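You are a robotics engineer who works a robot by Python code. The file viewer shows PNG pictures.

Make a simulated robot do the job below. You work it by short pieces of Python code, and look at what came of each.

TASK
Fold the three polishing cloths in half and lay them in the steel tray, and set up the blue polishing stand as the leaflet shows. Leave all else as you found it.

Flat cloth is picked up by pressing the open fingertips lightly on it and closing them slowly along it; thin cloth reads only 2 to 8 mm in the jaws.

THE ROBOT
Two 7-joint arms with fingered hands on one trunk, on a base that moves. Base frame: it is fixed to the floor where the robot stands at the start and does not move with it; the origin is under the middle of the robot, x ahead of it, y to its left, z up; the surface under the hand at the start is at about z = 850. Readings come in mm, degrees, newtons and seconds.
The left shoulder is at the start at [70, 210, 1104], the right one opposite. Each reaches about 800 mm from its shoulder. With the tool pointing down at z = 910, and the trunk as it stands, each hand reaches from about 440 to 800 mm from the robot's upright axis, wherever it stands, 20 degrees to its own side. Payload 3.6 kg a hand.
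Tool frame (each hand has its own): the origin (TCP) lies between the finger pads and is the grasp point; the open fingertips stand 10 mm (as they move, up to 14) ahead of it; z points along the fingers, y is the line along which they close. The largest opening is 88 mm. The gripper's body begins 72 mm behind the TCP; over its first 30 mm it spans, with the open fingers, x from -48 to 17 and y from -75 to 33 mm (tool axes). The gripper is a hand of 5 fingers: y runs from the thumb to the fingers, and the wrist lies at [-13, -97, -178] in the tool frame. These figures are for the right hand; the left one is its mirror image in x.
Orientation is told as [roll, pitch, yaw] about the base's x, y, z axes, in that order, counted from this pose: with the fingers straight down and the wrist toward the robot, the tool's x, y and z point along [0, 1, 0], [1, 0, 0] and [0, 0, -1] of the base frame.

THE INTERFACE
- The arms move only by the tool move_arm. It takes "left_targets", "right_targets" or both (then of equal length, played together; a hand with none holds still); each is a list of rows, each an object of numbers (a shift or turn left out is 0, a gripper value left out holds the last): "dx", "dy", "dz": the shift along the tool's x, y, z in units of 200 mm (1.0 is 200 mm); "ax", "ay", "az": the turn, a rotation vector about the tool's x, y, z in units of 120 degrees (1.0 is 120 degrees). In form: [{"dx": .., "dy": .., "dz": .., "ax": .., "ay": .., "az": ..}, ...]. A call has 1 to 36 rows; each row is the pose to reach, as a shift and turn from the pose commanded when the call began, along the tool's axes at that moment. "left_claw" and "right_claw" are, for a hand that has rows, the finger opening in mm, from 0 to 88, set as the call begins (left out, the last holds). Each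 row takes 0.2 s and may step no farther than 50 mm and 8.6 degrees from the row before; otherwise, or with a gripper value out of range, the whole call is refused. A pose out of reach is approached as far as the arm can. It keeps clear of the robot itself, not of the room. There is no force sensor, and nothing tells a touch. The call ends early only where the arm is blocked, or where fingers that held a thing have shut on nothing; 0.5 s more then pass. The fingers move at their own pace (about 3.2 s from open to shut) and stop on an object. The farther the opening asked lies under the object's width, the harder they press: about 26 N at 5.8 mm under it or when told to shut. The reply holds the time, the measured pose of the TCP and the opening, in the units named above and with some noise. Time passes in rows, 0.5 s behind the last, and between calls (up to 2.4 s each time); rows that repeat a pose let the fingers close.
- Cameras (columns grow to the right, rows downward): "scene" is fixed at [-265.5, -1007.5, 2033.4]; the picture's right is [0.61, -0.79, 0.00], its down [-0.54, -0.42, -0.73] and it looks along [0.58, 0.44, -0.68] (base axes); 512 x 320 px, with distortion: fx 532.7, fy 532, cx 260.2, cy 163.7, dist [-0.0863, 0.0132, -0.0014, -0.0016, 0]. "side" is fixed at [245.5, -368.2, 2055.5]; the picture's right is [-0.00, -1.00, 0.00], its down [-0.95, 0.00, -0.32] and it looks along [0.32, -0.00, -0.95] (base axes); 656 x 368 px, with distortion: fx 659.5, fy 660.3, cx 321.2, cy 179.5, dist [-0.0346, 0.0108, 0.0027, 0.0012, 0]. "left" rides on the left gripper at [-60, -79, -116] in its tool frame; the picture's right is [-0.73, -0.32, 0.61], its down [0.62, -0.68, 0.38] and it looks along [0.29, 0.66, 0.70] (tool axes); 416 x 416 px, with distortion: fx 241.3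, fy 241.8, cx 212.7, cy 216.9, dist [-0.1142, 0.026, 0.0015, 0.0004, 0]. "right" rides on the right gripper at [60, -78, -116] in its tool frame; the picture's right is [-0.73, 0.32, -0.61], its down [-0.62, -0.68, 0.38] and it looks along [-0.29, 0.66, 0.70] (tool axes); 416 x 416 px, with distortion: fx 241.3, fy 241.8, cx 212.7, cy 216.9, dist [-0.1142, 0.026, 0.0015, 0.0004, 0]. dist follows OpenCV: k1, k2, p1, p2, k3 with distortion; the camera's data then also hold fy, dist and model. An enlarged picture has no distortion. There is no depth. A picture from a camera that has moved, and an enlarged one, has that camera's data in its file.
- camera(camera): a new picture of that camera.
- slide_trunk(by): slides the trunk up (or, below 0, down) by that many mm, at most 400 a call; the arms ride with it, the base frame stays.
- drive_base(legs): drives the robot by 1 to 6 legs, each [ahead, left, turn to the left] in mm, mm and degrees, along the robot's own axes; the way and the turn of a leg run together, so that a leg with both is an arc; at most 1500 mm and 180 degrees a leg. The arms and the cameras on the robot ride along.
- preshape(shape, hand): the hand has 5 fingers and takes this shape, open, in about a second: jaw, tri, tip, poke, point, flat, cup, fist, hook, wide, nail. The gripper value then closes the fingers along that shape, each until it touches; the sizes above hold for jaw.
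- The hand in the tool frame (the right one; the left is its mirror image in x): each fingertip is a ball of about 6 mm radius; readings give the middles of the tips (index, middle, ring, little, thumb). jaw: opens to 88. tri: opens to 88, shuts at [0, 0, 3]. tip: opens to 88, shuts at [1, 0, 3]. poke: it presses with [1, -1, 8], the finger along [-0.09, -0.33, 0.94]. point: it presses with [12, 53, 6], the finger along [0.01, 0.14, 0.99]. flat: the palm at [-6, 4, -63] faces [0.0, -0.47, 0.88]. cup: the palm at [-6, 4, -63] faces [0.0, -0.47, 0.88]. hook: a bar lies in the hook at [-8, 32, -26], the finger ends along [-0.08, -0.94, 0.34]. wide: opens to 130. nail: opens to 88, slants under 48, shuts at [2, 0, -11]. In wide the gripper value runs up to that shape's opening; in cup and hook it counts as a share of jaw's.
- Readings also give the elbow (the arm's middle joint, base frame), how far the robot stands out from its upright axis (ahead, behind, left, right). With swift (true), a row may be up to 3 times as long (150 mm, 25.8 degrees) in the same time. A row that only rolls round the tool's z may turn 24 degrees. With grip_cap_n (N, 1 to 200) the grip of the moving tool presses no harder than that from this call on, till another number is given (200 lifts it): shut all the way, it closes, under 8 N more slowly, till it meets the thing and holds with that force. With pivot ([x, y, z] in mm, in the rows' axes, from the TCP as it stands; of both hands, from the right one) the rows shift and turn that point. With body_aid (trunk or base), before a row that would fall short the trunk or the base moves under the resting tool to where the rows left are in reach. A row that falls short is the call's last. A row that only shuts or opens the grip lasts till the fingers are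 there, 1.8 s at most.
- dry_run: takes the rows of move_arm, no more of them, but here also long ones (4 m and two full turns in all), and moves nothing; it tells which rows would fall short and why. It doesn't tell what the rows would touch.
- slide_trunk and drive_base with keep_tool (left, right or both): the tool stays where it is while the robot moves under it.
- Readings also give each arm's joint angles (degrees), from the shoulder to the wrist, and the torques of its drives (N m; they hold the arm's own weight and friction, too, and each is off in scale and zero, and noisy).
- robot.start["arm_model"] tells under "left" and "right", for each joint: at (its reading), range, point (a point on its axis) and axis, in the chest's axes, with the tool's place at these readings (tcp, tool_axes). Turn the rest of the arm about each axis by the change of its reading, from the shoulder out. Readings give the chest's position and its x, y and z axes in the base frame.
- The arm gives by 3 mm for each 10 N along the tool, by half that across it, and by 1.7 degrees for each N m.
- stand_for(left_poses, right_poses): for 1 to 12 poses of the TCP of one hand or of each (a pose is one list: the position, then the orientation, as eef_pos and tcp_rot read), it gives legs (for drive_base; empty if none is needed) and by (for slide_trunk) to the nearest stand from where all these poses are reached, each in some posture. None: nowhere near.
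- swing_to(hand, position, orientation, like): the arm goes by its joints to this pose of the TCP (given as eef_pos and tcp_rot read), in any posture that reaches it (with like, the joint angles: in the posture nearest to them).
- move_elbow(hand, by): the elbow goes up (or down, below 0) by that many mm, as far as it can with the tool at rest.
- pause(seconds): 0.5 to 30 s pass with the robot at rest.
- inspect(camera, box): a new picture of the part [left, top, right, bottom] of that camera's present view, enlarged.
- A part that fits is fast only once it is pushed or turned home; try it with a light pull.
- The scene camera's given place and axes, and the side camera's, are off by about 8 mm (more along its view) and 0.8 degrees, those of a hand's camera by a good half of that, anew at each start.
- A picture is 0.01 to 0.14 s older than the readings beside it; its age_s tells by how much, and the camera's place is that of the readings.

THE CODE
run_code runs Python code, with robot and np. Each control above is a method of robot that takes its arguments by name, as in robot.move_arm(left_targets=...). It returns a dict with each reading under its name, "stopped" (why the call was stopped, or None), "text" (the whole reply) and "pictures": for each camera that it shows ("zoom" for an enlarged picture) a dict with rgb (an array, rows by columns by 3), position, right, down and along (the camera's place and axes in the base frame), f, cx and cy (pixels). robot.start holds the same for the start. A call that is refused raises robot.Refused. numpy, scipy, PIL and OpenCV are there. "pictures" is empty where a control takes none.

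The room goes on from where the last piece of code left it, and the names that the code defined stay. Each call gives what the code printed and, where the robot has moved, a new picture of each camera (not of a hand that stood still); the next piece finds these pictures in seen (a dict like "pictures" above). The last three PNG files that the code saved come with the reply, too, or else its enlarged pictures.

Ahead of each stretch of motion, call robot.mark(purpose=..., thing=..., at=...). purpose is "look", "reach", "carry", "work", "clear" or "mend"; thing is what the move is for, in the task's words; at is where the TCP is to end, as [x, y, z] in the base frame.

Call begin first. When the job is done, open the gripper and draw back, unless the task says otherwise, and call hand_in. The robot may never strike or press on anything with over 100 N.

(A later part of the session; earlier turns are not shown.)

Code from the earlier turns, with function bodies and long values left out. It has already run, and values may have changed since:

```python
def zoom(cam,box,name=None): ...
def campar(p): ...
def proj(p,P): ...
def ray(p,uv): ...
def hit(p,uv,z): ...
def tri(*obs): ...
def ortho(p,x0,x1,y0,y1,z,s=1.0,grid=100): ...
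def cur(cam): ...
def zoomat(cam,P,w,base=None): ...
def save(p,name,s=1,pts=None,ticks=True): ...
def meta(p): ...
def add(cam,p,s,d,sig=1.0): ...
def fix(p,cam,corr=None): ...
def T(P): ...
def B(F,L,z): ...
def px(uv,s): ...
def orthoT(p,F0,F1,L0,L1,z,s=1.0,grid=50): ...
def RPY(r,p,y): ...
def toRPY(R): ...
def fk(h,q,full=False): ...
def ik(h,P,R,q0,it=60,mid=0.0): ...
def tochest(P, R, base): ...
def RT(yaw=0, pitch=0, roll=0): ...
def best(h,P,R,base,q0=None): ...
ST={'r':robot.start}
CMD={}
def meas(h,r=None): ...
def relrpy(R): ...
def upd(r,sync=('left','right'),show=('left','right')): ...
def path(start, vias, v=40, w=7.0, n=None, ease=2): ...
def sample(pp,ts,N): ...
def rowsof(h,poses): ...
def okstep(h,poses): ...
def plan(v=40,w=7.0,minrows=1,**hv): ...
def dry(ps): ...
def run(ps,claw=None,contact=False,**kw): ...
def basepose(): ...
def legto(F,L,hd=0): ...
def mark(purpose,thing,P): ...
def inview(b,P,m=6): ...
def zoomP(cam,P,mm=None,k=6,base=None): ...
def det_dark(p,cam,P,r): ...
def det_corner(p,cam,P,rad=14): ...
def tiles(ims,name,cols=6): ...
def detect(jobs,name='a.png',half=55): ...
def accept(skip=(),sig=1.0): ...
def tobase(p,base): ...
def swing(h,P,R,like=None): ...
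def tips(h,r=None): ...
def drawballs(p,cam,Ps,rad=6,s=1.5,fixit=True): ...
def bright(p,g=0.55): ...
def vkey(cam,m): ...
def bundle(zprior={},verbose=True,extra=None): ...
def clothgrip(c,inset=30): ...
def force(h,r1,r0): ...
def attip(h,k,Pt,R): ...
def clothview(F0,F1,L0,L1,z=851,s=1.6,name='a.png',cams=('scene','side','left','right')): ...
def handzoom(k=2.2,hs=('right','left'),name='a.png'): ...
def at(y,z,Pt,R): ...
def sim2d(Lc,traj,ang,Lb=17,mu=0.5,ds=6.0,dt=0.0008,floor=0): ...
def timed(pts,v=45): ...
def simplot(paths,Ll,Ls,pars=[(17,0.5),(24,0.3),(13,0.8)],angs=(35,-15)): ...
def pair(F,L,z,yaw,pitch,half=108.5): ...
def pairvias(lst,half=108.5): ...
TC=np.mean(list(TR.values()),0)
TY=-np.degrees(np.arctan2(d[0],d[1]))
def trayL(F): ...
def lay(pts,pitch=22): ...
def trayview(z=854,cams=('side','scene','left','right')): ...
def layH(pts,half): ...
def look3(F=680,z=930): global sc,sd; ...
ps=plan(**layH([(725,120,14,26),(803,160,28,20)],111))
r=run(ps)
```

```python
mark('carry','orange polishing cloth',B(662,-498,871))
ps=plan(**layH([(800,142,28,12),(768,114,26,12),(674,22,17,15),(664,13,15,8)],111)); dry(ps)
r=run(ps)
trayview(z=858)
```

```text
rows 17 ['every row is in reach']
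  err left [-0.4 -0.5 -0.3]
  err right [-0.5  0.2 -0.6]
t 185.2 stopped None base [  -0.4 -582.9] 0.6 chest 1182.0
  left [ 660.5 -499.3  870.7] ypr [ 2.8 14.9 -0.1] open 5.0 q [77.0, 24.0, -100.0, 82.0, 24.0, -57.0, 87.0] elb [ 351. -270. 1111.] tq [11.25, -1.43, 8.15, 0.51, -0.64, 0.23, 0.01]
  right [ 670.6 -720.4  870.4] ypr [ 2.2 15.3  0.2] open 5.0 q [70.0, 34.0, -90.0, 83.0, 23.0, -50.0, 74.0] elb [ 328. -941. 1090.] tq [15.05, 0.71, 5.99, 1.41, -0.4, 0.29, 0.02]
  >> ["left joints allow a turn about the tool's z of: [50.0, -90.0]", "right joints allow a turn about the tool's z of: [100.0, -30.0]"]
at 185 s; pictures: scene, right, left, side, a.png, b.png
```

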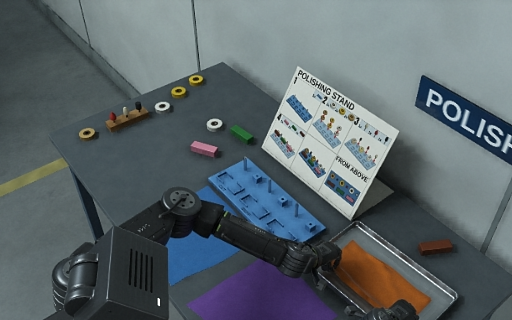

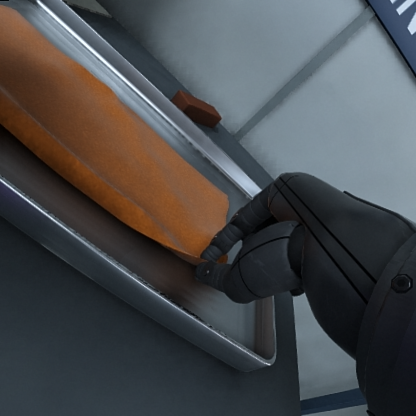

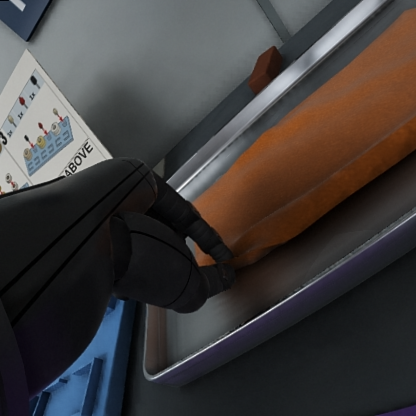

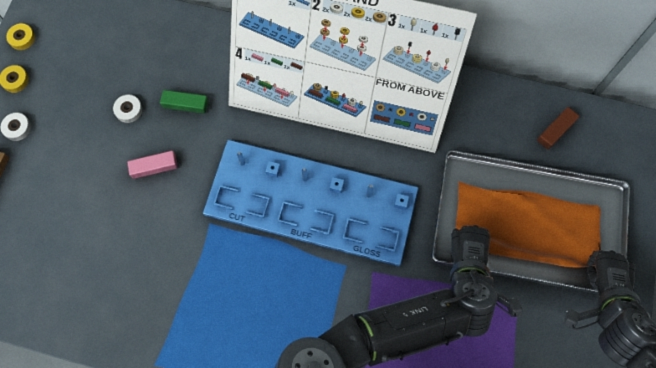

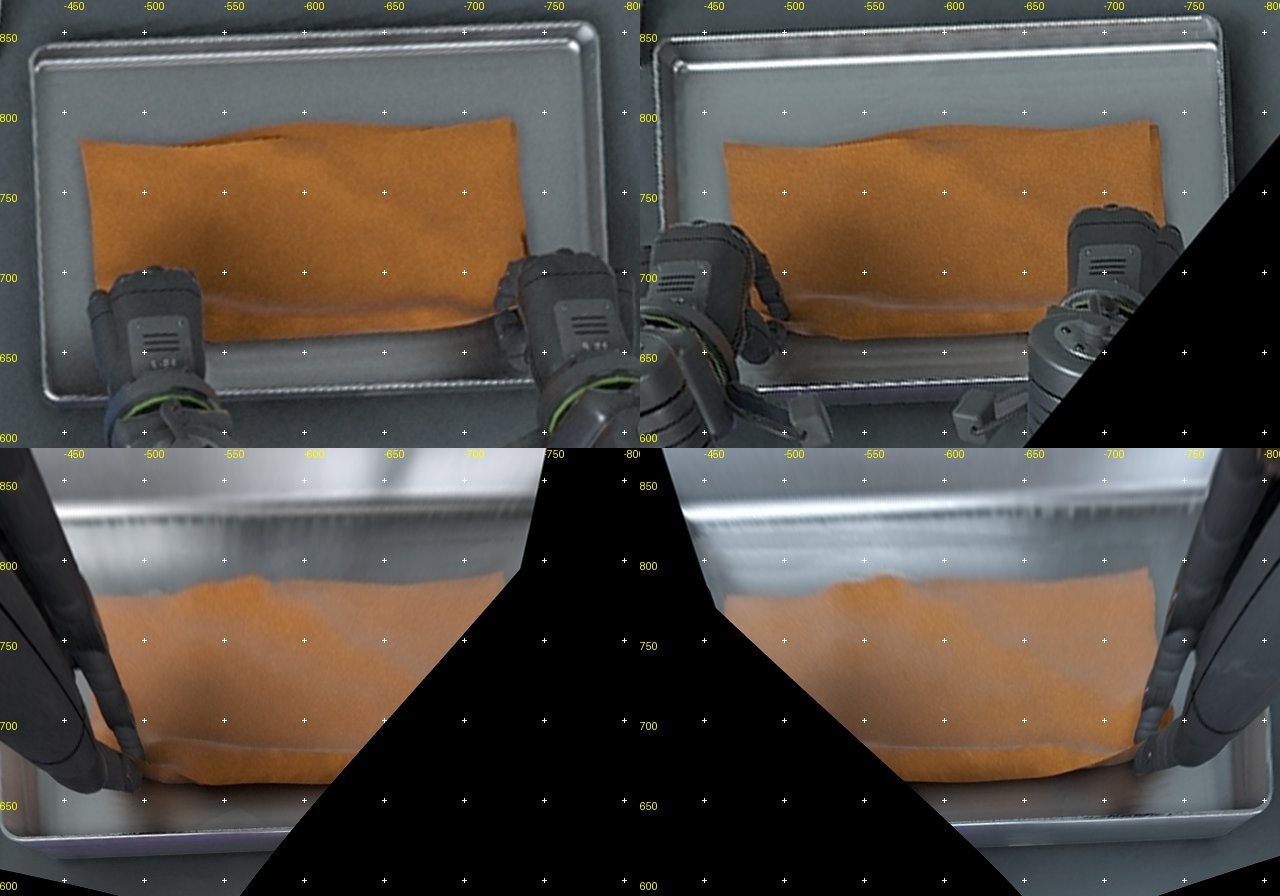

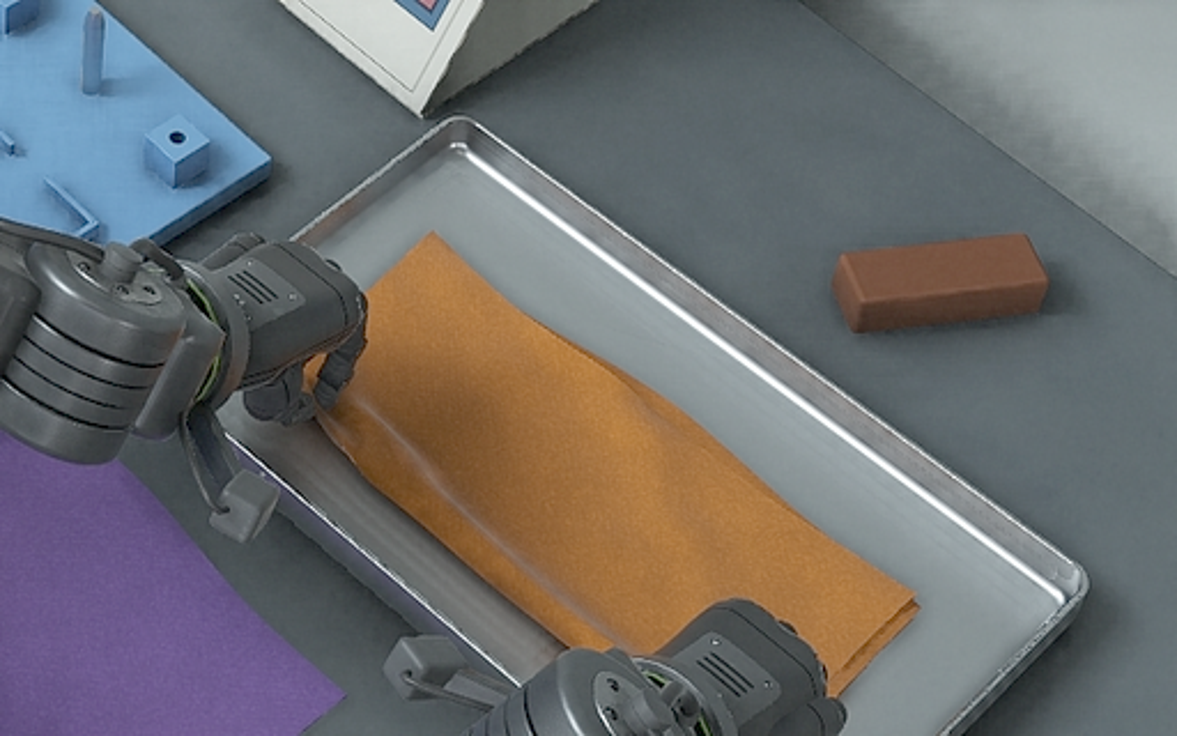

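```python
mark('clear','orange polishing cloth',B(600,-480,950))
ps=plan(**layH([(664,16,15,1.5),(660,28,13,6),(635,85,8,18)],111))
r=run(ps,claw=26,grip_cap_n=200)
trayview(z=858,cams=('side','scene'))
def feas(h,P,R,base,q0):
    p,r=tochest(P,R,base); q,e=ik(h,p,r,q0,it=100); return q.round(0).tolist(),round(e,1)
for base in [(0,-583,0,1182),(-30,-545,0,1182),(-40,-545,0,1182)]:
    print(base)
    for h,P,R in [('left',B(440,-360,858),RT(1)),('right',B(444,-583,858),RT(1)),('left',B(792,-493,1020),RT(2.6,32)),('right',B(802,-714,1020),RT(2.6,32))]:
        print('  ',h,feas(h,P,R,base,[85,40,-100,100,35,-70,80]))
```

```text
err left [-0.7  0.  -0.1]
  err right [0.2 0.8 1. ]
t 187.4 stopped None base [  -0.4 -582.9] 0.6 chest 1182.5
  left [ 631.2 -500.1  942.9] ypr [2.7 8.  0. ] open 27.4 q [86.0, 28.0, -98.0, 92.0, 41.0, -66.0, 79.0] elb [ 350. -250. 1157.] tq [10.82, -1.83, 8.64, 0.29, -0.63, 0.24, 0.05]
  right [ 642.3 -721.1  944. ] ypr [ 2.9  8.2 -0.2] open 27.2 q [79.0, 39.0, -88.0, 93.0, 41.0, -61.0, 65.0] elb [ 328. -961. 1136.] tq [14.73, 1.27, 6.53, 1.32, -0.41, 0.19, 0.01]
  >> ["left joints allow a turn about the tool's z of: [110.0, -80.0]", "right joints allow a turn about the tool's z of: [90.0, -100.0]"]
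(0, -583, 0, 1182)
   left ([76.0, 65.0, -106.0, 129.0, 28.0, -63.0, 85.0], np.float64(0.0))
   right ([81.0, 21.0, -110.0, 115.0, 35.0, -81.0, 106.0], np.float64(0.0))
   left ([86.0, 13.0, -95.0, 52.0, 24.0, -42.0, 77.0], np.float64(0.0))
   right ([86.0, 19.0, -95.0, 51.0, 29.0, -32.0, 69.0], np.float64(0.0))
(-30, -545, 0, 1182)
   left ([77.0, 55.0, -105.0, 123.0, 30.0, -66.0, 86.0], np.float64(0.0))
   right ([75.0, 29.0, -102.0, 114.0, 32.0, -78.0, 95.0], np.float64(0.0))
   left ([84.0, -10.0, -92.0, 11.0, 36.0, -27.0, 60.0], np.float64(0.2))
   right ([86.0, 13.0, -98.0, 31.0, 49.0, -20.0, 50.0], np.float64(0.0))
(-40, -545, 0, 1182)
   left ([77.0, 54.0, -104.0, 121.0, 31.0, -65.0, 85.0], np.float64(0.0))
   right ([76.0, 29.0, -102.0, 112.0, 33.0, -77.0, 94.0], np.float64(0.0))
   left ([84.0, -13.0, -139.0, 2.0, 92.0, -23.0, 51.0], np.float64(26.9))
   right ([84.0, 4.0, -93.0, 11.0, 74.0, -15.0, 19.0], np.float64(1.0))
at 187 s; pictures: scene, right, left, side, a.png, b.png
```

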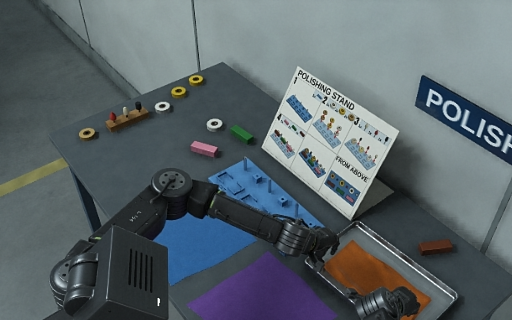

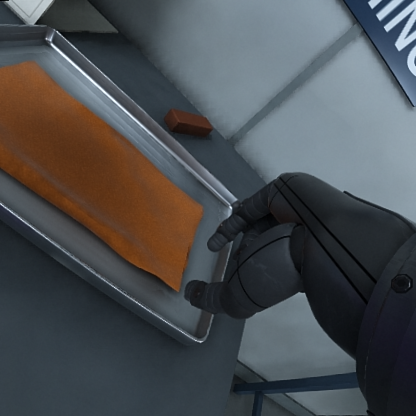

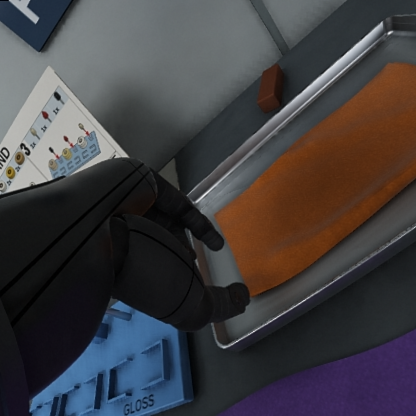

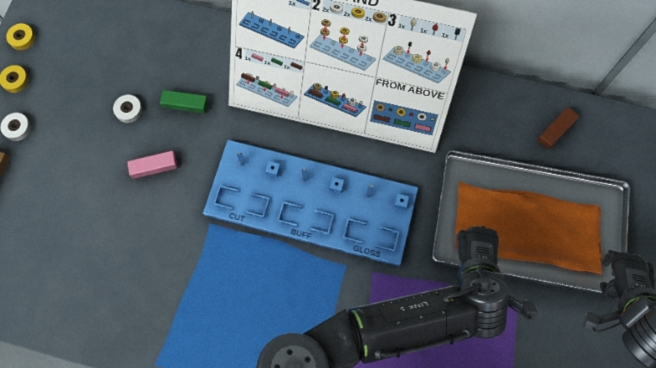

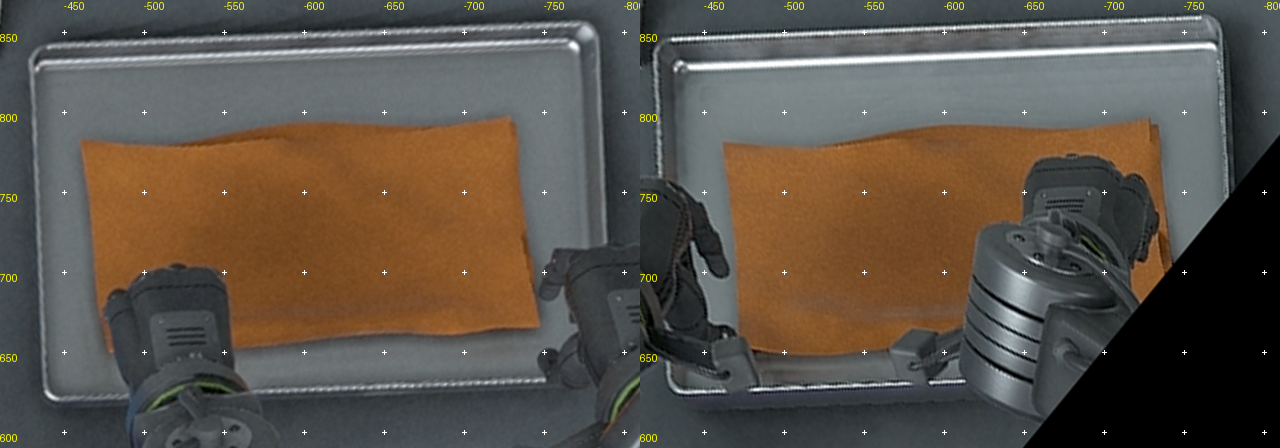

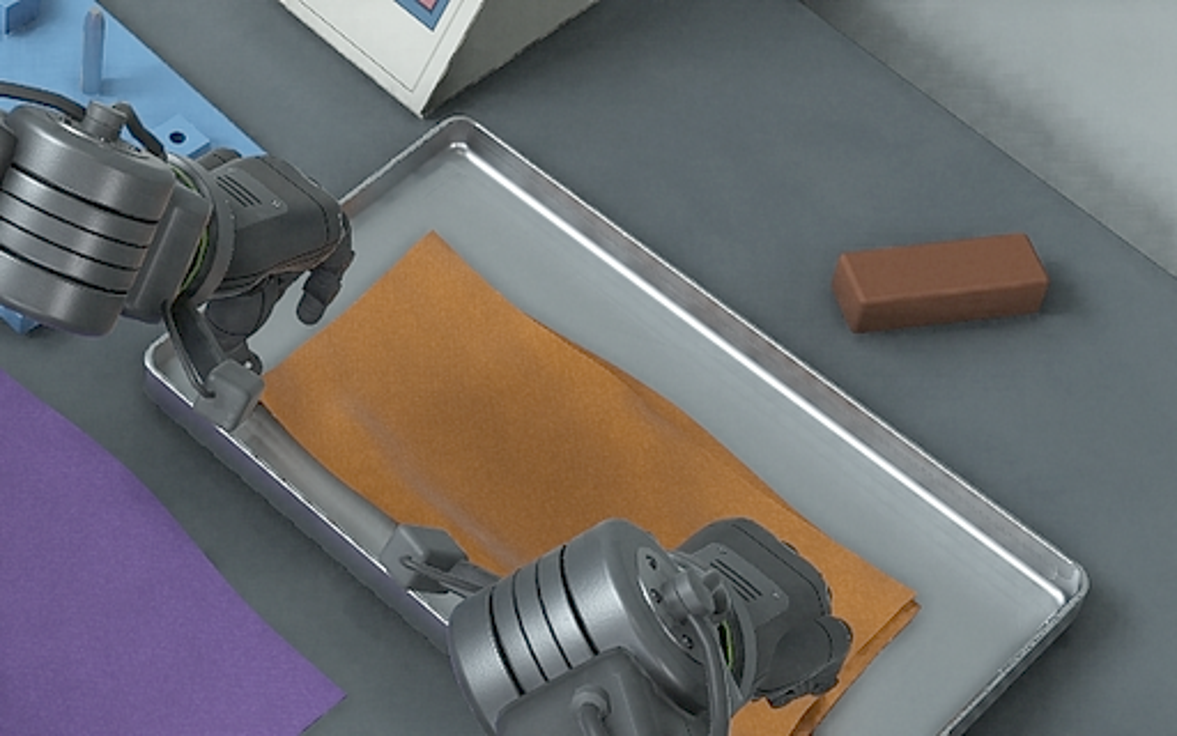

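```python
import inspect as _insp
print(TC,TY)
print({h:(T(CMD[h][0]).round(1)) for h in CMD})
a=cur('side'); save(a,'side.png',2)
b=cur('scene'); save(b,'scene.png',2)
```

```text
[ 731.6 -606.5  875. ] 2.6288121657286294
{'left': array([ 631.2, -500.1,  942.9]), 'right': array([ 642.3, -721.1,  944. ])}
at 187 s; pictures: side.png, scene.png
```

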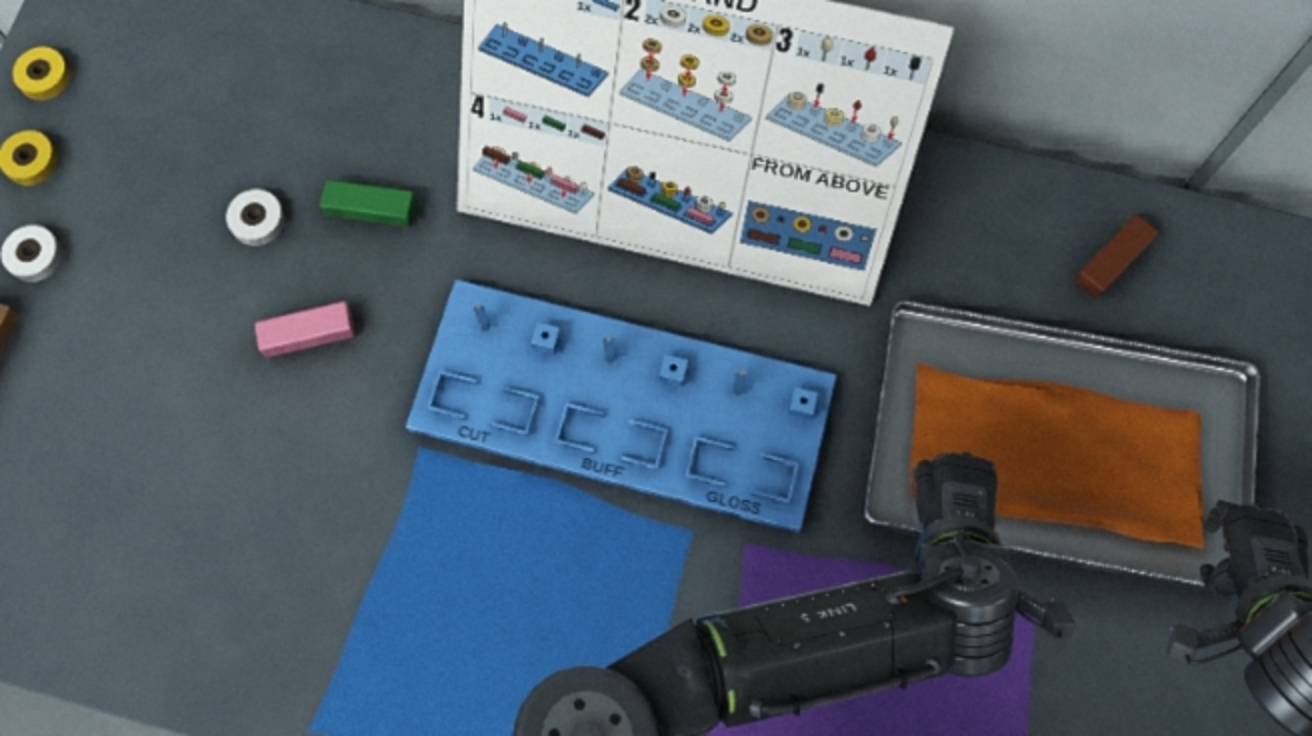

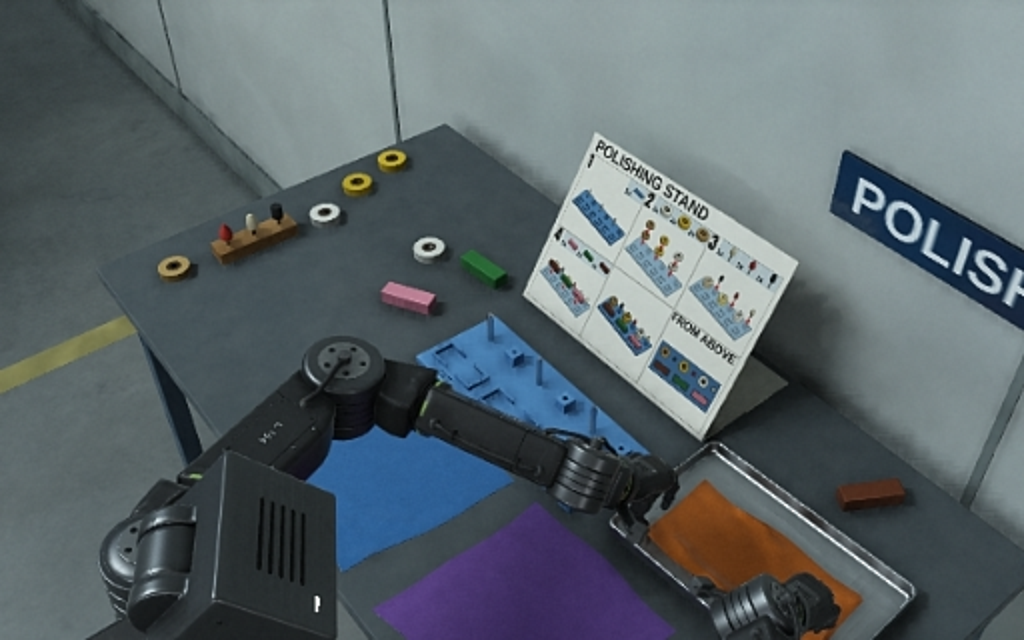

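```python
clothview(270,620,-650,-290,z=851,s=1.6,cams=('scene','side'))
gL,gR,yw=clothgrip('u',25); print(gL,gR,yw)
mid=(gL+gR)/2; half=np.linalg.norm((gL-gR)[:2])/2; print(mid,half)
Fm=mid[0]+4
ps=plan(**pairvias([(Fm+25,mid[1]-12,915,yw,1,40),(Fm,mid[1],875,yw,0,25)],half))
r=dry(ps)
print(r['text'])
```

```text
[ 437.9 -360.8  850.7] [ 442.  -582.7  850.6] 1.0623193515960523
[ 440.  -471.7  850.6] 110.9963071717807
rows 9 ['every row is in reach']
every row is in reach
left fingertips at the last pose, as now bent (base frame): [[365.0, -458.0, 871.0], [345.0, -445.0, 914.0], [345.0, -432.0, 920.0], [346.0, -422.0, 926.0], [327.0, -449.0, 872.0]]
right fingertips at the last pose, as now bent (base frame): [[316.0, -675.0, 872.0], [293.0, -677.0, 915.0], [287.0, -690.0, 922.0], [285.0, -700.0, 928.0], [278.0, -666.0, 874.0]]
at 187 s; pictures: scene, side, a.png
```

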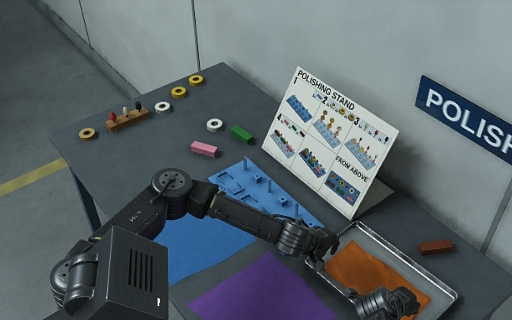

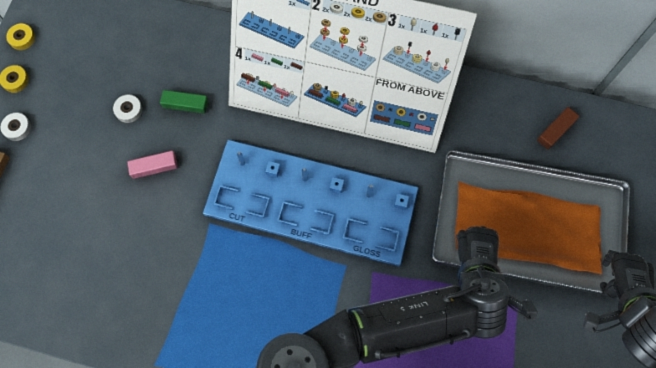

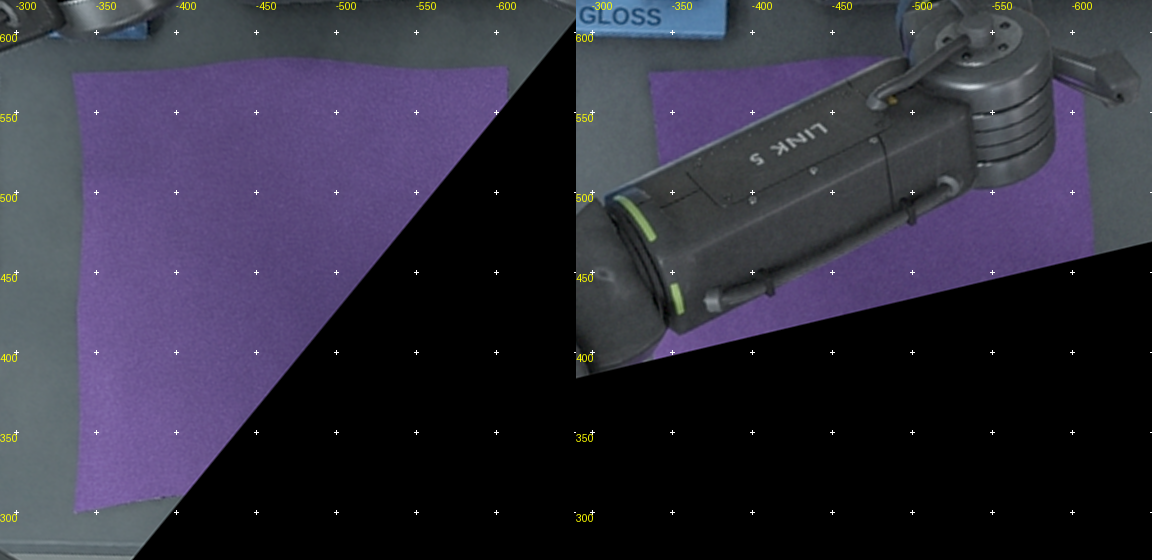

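```python
Lm=-475.0; Fm=445.0; yw=1.0; half=111
p=pair(Fm,Lm,856,yw,0,half)
mark('reach','purple polishing cloth',p['right'][0])
ps=plan(**pairvias([(Fm+28,Lm-14,912,yw,1,42),(Fm,Lm,872,yw,0,22)],half))
r=run(ps,claw=23)
for h in('left','right'): print(h,[T(t).round(1) for t in tips(h)[[0,4]]])
handzoom(k=1.6)
```

```text
err left [ 0.6  0.6 -0.7]
  err right [-0.  -0.4  0.2]
t 190.5 stopped None base [  -0.4 -582.9] 0.6 chest 1177.7
  left [ 443.7 -363.5  871.3] ypr [ 0.9  0.3 -0. ] open 21.4 q [80.0, 65.0, -107.0, 131.0, 30.0, -65.0, 84.0] elb [ 218. -106. 1143.] tq [6.4, -0.58, 7.1, 1.01, -0.69, 0.39, 0.07]
  right [ 446.9 -586.4  872.2] ypr [ 0.9 -0.2  0.2] open 22.7 q [95.0, 17.0, -120.0, 118.0, 43.0, -75.0, 116.0] elb [ 375. -859. 1190.] tq [12.55, 0.7, 5.28, 0.74, -0.42, -0.15, 0.03]
  >> ["left joints allow a turn about the tool's z of: [50.0, -20.0]", "right joints allow a turn about the tool's z of: [110.0, -70.0]"]
left [array([ 460.7, -363.5,  867.3]), array([ 425.2, -363.9,  867.9])]
right [array([ 463. , -586.1,  868.8]), array([ 429.2, -585.8,  870.3])]
at 191 s; pictures: scene, right, left, side, a.png
```

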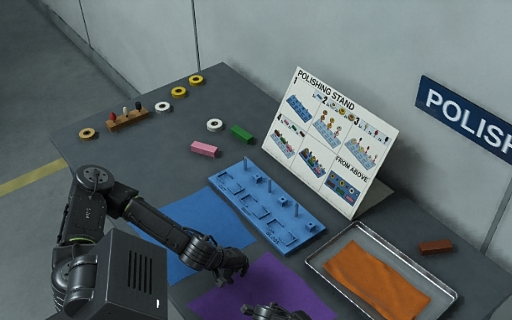

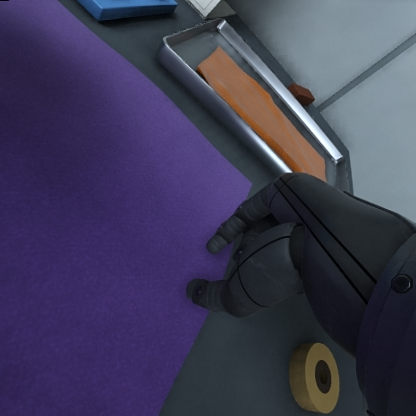

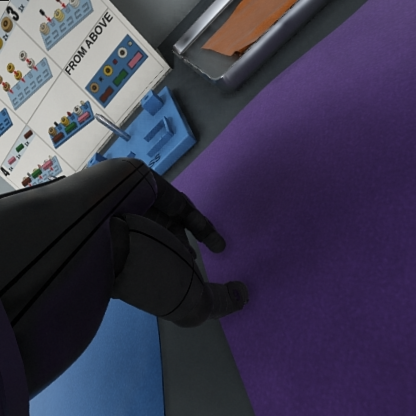

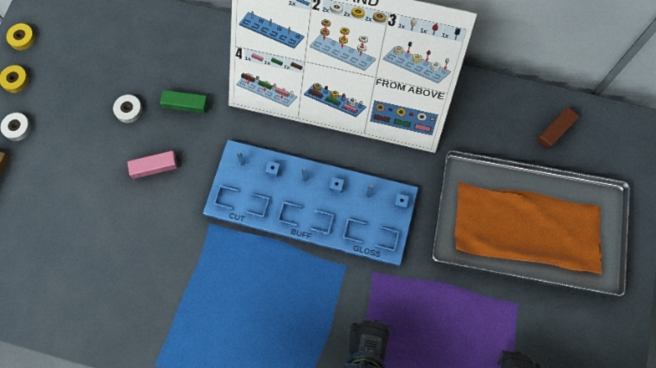

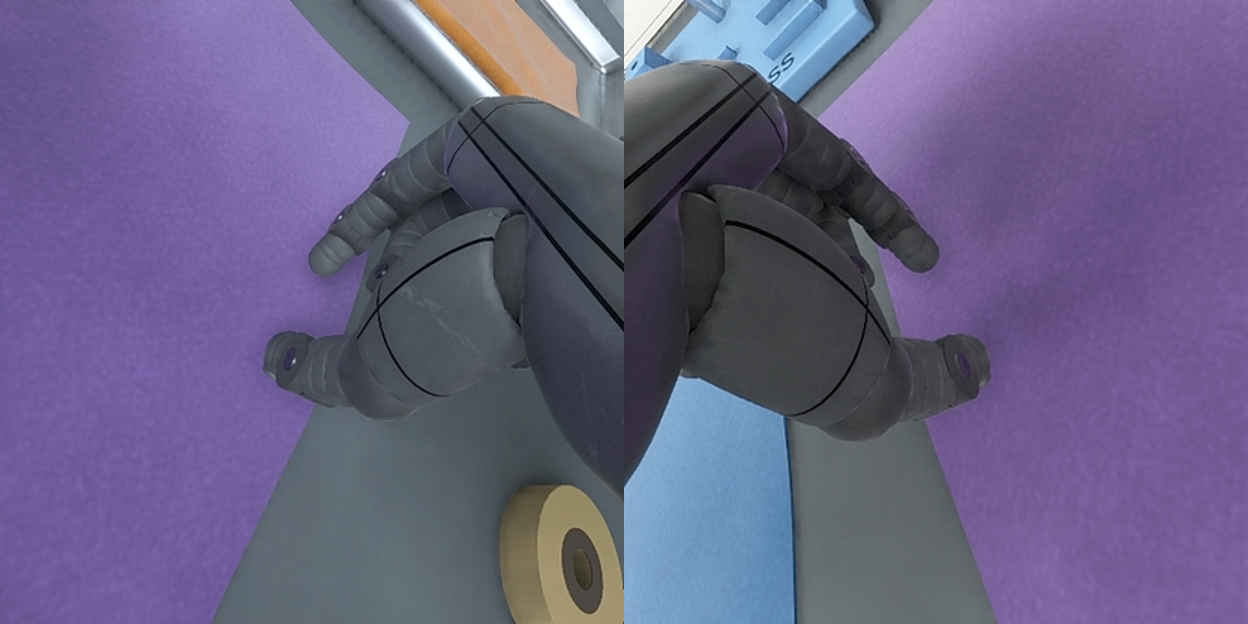

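```python
print(ST['r']['left_fingertips'],ST['r']['right_fingertips'])
clothview(280,620,-650,-290,z=851,s=1.6,cams=('left','right'),name='b.png')
r0=ST['r']
p=pair(Fm,Lm,855,yw,0,half)
tgt={'left':[(p['left'][0]+np.array([0,0,-0.2]),p['left'][1],7)],'right':[(p['right'][0]+np.array([0,0,0.7]),p['right'][1],7)]}
ps=plan(**tgt); print(len(ps['left']))
r=run(ps,contact=True)
print(r['left_fingertips'],r['right_fingertips'])
for h in('left','right'): print(h,force(h,r,r0).round(1))
handzoom(k=3)
```

```text
[[-0.3, 17.0, 4.1], [8.4, -3.6, -41.0], [21.3, -6.0, -45.4], [31.5, -6.4, -52.1], [-0.1, -18.5, 3.3]] [[0.0, 16.1, 3.3], [-6.8, -2.7, -40.6], [-20.9, -6.2, -45.5], [-30.0, -7.2, -52.2], [0.8, -17.7, 2.0]]
3
  err left [ 0.4 -0.3  4.9]
  err right [-0.4  0.7  4.7]
t 191.8 stopped None base [  -0.4 -582.9] 0.6 chest 1184.1
  left [ 443.5 -364.3  859.7] ypr [ 0.9  0.3 -0.1] open 23.2 q [78.0, 64.0, -108.0, 128.0, 27.0, -63.0, 86.0] elb [ 222. -109. 1141.] tq [3.52, -0.84, 1.54, 0.66, 1.13, 0.28, -0.08]
  right [ 446.6 -585.3  860.4] ypr [ 0.9  0.3 -0. ] open 23.8 q [95.0, 15.0, -124.0, 116.0, 41.0, -72.0, 119.0] elb [ 378. -845. 1195.] tq [8.17, 0.0, 1.6, 0.63, 0.61, 0.27, -0.1]
  >> ["left joints allow a turn about the tool's z of: [40.0, -20.0]", "right joints allow a turn about the tool's z of: [100.0, -70.0]"]
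[[0.0, 18.4, 3.4], [8.4, -3.6, -41.0], [21.3, -6.0, -45.4], [31.5, -6.4, -52.1], [1.1, -18.6, 2.6]] [[0.4, 17.9, 2.7], [-6.8, -2.7, -40.6], [-20.9, -6.2, -45.5], [-30.0, -7.2, -52.2], [0.8, -17.7, 2.0]]
left [ 2.9 -0.3  9.4]
right [-1.  -0.9 13.1]
at 192 s; pictures: scene, right, left, side, b.png, a.png
```

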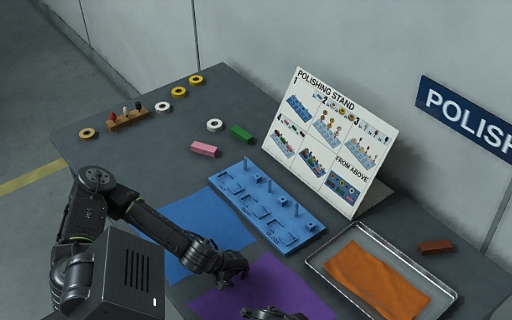

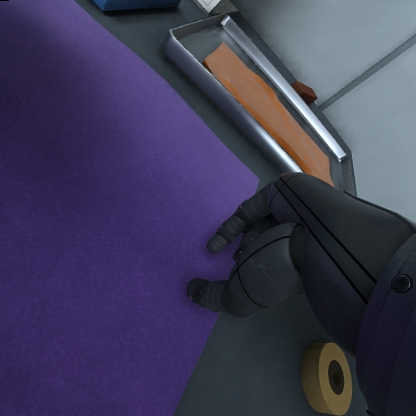

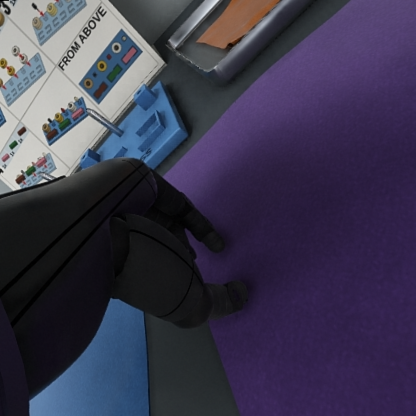

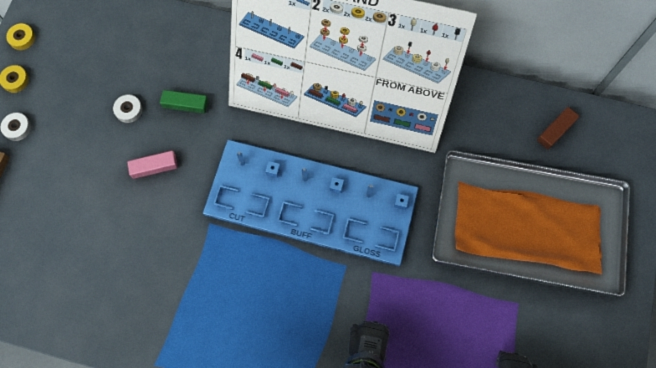

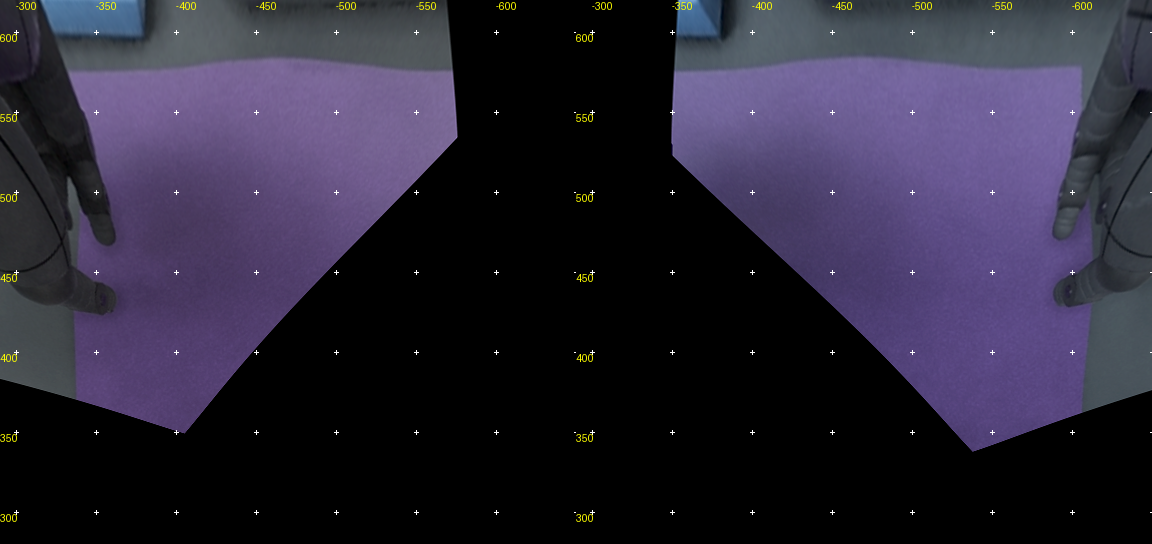

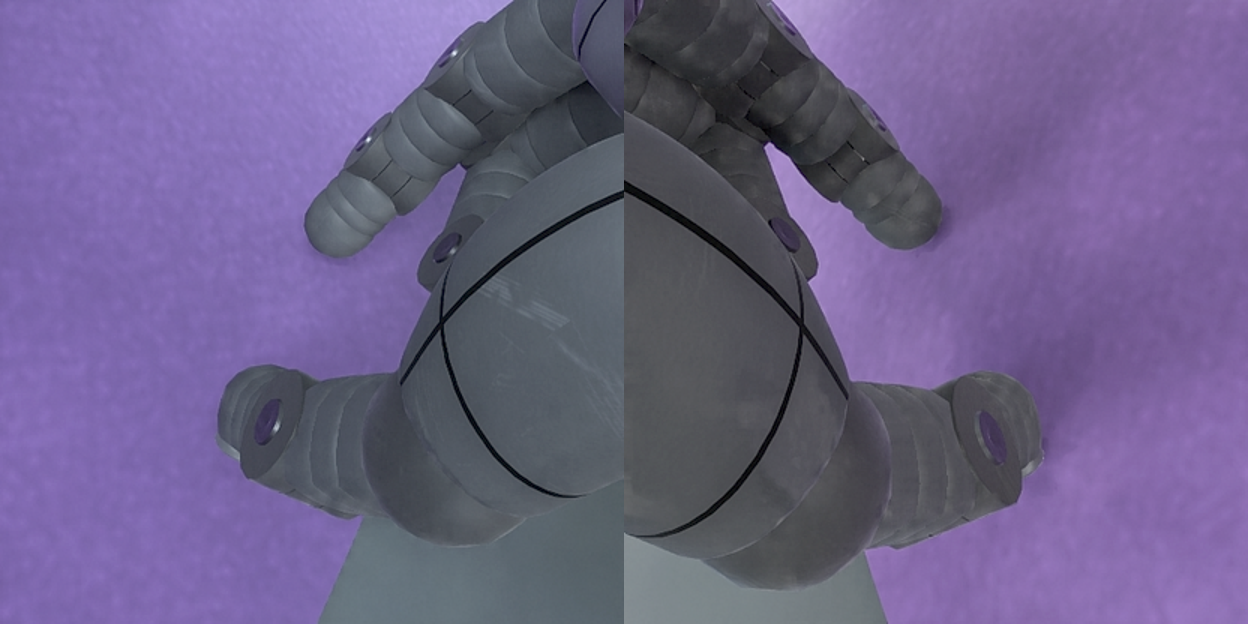

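```python
mark('work','purple polishing cloth',CMD['right'][0])
ps={h:[CMD[h]]*2 for h in('left','right')}
r=run(ps,claw=0,contact=True,grip_cap_n=15)
print(r['left_fingertips'],r['right_fingertips'])
handzoom(k=4)
```

```text
err left [ 2.7 -0.8  5.5]
  err right [-0.   1.   2.5]
t 195.4 stopped stopped in row 2 (right hand): the held thing left the tool; the commanded pose is now the measured one base [  -0.4 -582.9] 0.6 chest 1183.5
  left [ 445.8 -364.8  860.3] ypr [ 0.9  0.4 -0.1] open 0.0 q [78.0, 64.0, -108.0, 128.0, 27.0, -63.0, 86.0] elb [ 222. -109. 1141.] tq [5.83, 0.49, 4.95, 0.75, -0.21, 0.05, 0.05]
  right [ 446.9 -585.   858.2] ypr [ 0.9 -0.4  0.1] open 0.0 q [95.0, 15.0, -124.0, 116.0, 41.0, -72.0, 119.0] elb [ 377. -845. 1194.] tq [12.65, 0.18, 5.26, 1.02, -0.49, -0.24, 0.08]
  >> ["left joints allow a turn about the tool's z of: [40.0, -20.0]", "right joints allow a turn about the tool's z of: [100.0, -190.0]", 'stopped in row 2 (right hand): the held thing left the tool; the commanded pose is now the measured one']
[[-0.8, 6.1, 4.0], [6.9, -2.3, -40.1], [21.3, -6.0, -45.4], [31.5, -6.4, -52.1], [1.5, -3.9, 2.8]] [[5.4, -13.8, -4.0], [-7.5, -2.0, -49.6], [-21.3, -3.8, -55.1], [-31.6, -5.2, -58.4], [-4.6, 2.8, -2.1]]
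at 196 s; pictures: scene, right, left, side, a.png
```

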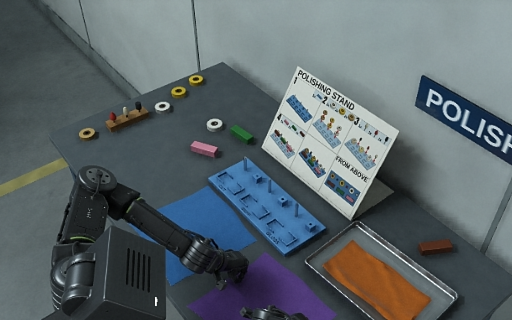

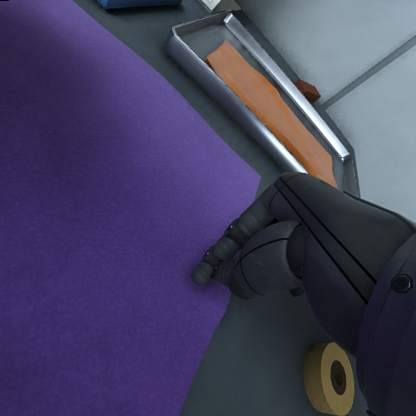

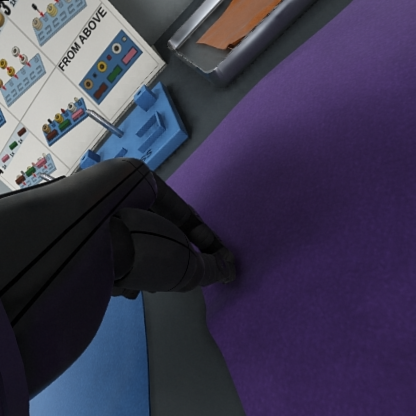

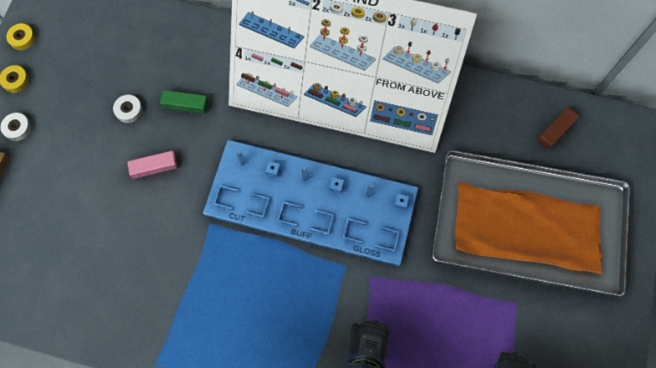

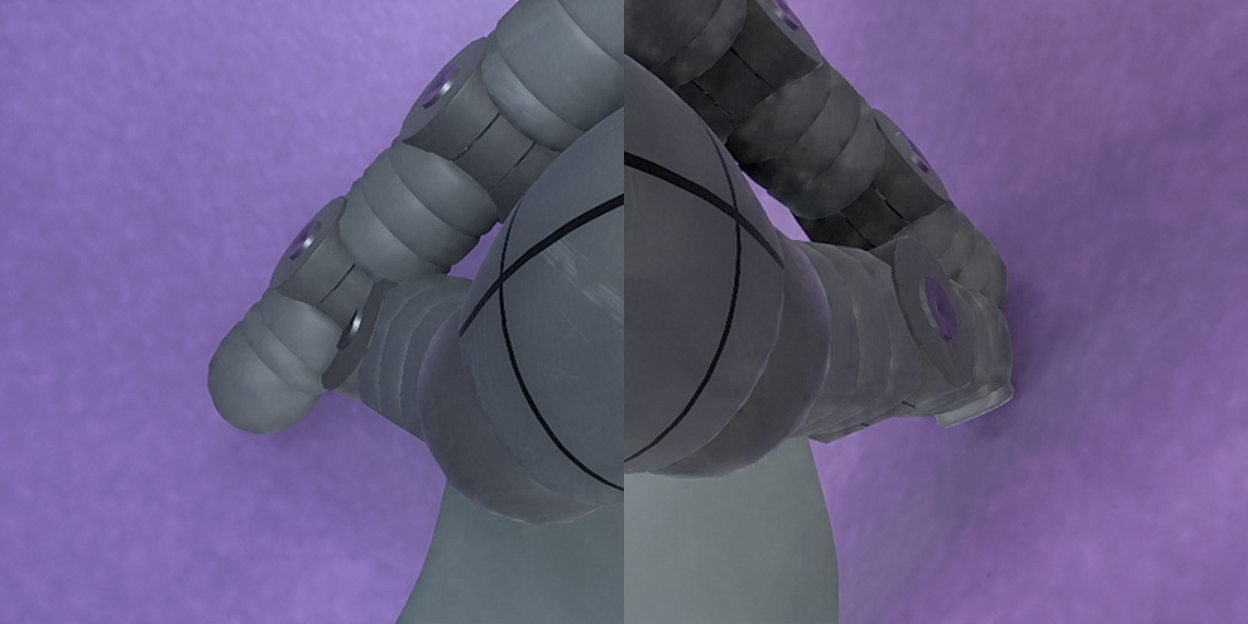

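```python
def enh(p,lo=2,hi=98):
    q=dict(p); a=p['rgb'].astype(float); g=a.mean(2)
    m=(a[...,2]>a[...,1]*1.15)
    l,h=np.percentile(g[m],[lo,hi]) if m.sum()>100 else (g.min(),g.max())
    o=np.clip((g-l)/(h-l)*0.8+0.1,0,1)*255
    q['rgb']=np.where(m[...,None],np.stack([o*0.9,o*0.8,o],-1),a).astype(np.uint8); return q
ims=[save(enh(zoomP(h,meas(h)[0],k=2.2)),None,1.5) for h in('right','left')]
tiles(ims,'a.png',2)
clothview(280,620,-650,-290,z=851,s=1.6,cams=('scene','side','left','right'),name='b.png')
p=zoomP('scene',meas('left')[0],k=6); save(bright(p,0.6),'c.png',2)
print(ST['r']['text'])
```

```text
time_s: 195.4
left_eef_pos: [348.3, -458.8, 860.3]
left_tcp_rot: [-0.1, -0.4, -12.6]
left_opening: 0.0
left_shape: tip
left_fingertips: [[-0.8, 6.1, 4.0], [6.9, -2.3, -40.1], [21.3, -6.0, -45.4], [31.5, -6.4, -52.1], [1.5, -3.9, 2.8]]
left_joint angles: [77.8, 63.7, -107.6, 128.4, 27.3, -63.1, 85.5]
left_joint torques: [5.83, 0.49, 4.95, 0.75, -0.21, 0.05, 0.05]
left_elbow: [190.0, -158.0, 1141.0]
right_eef_pos: [298.0, -673.2, 858.2]
right_tcp_rot: [0.1, 0.4, -12.6]
right_opening: 0.0
right_shape: tip
right_fingertips: [[5.4, -13.8, -4.0], [-7.5, -2.0, -49.6], [-21.3, -3.8, -55.1], [-31.6, -5.2, -58.4], [-4.6, 2.8, -2.1]]
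right_joint angles: [95.0, 14.7, -124.0, 115.6, 41.4, -71.8, 118.7]
right_joint torques: [12.65, 0.18, 5.26, 1.02, -0.49, -0.24, 0.08]
right_elbow: [169.0, -910.0, 1194.0]
left joints allow a turn about the tool's z of: [40.0, -20.0]
right joints allow a turn about the tool's z of: [100.0, -190.0]
trunk travel left (down, up): [-720.0, 220.0]
robot x, y, heading: [-136.5, -566.7, -12.9]
stands out: [480.0, 270.0, 540.0, 330.0]
chest position: [-132.9, -569.0, 1183.5]
chest axes: [[0.9747, -0.2236, -0.0019], [0.2236, 0.9747, -0.0004], [0.0019, -0.0001, 1.0]]
stopped in row 2 (right hand): the held thing left the tool; the commanded pose is now the measured one
at 196 s; pictures: a.png, b.png, c.png
```

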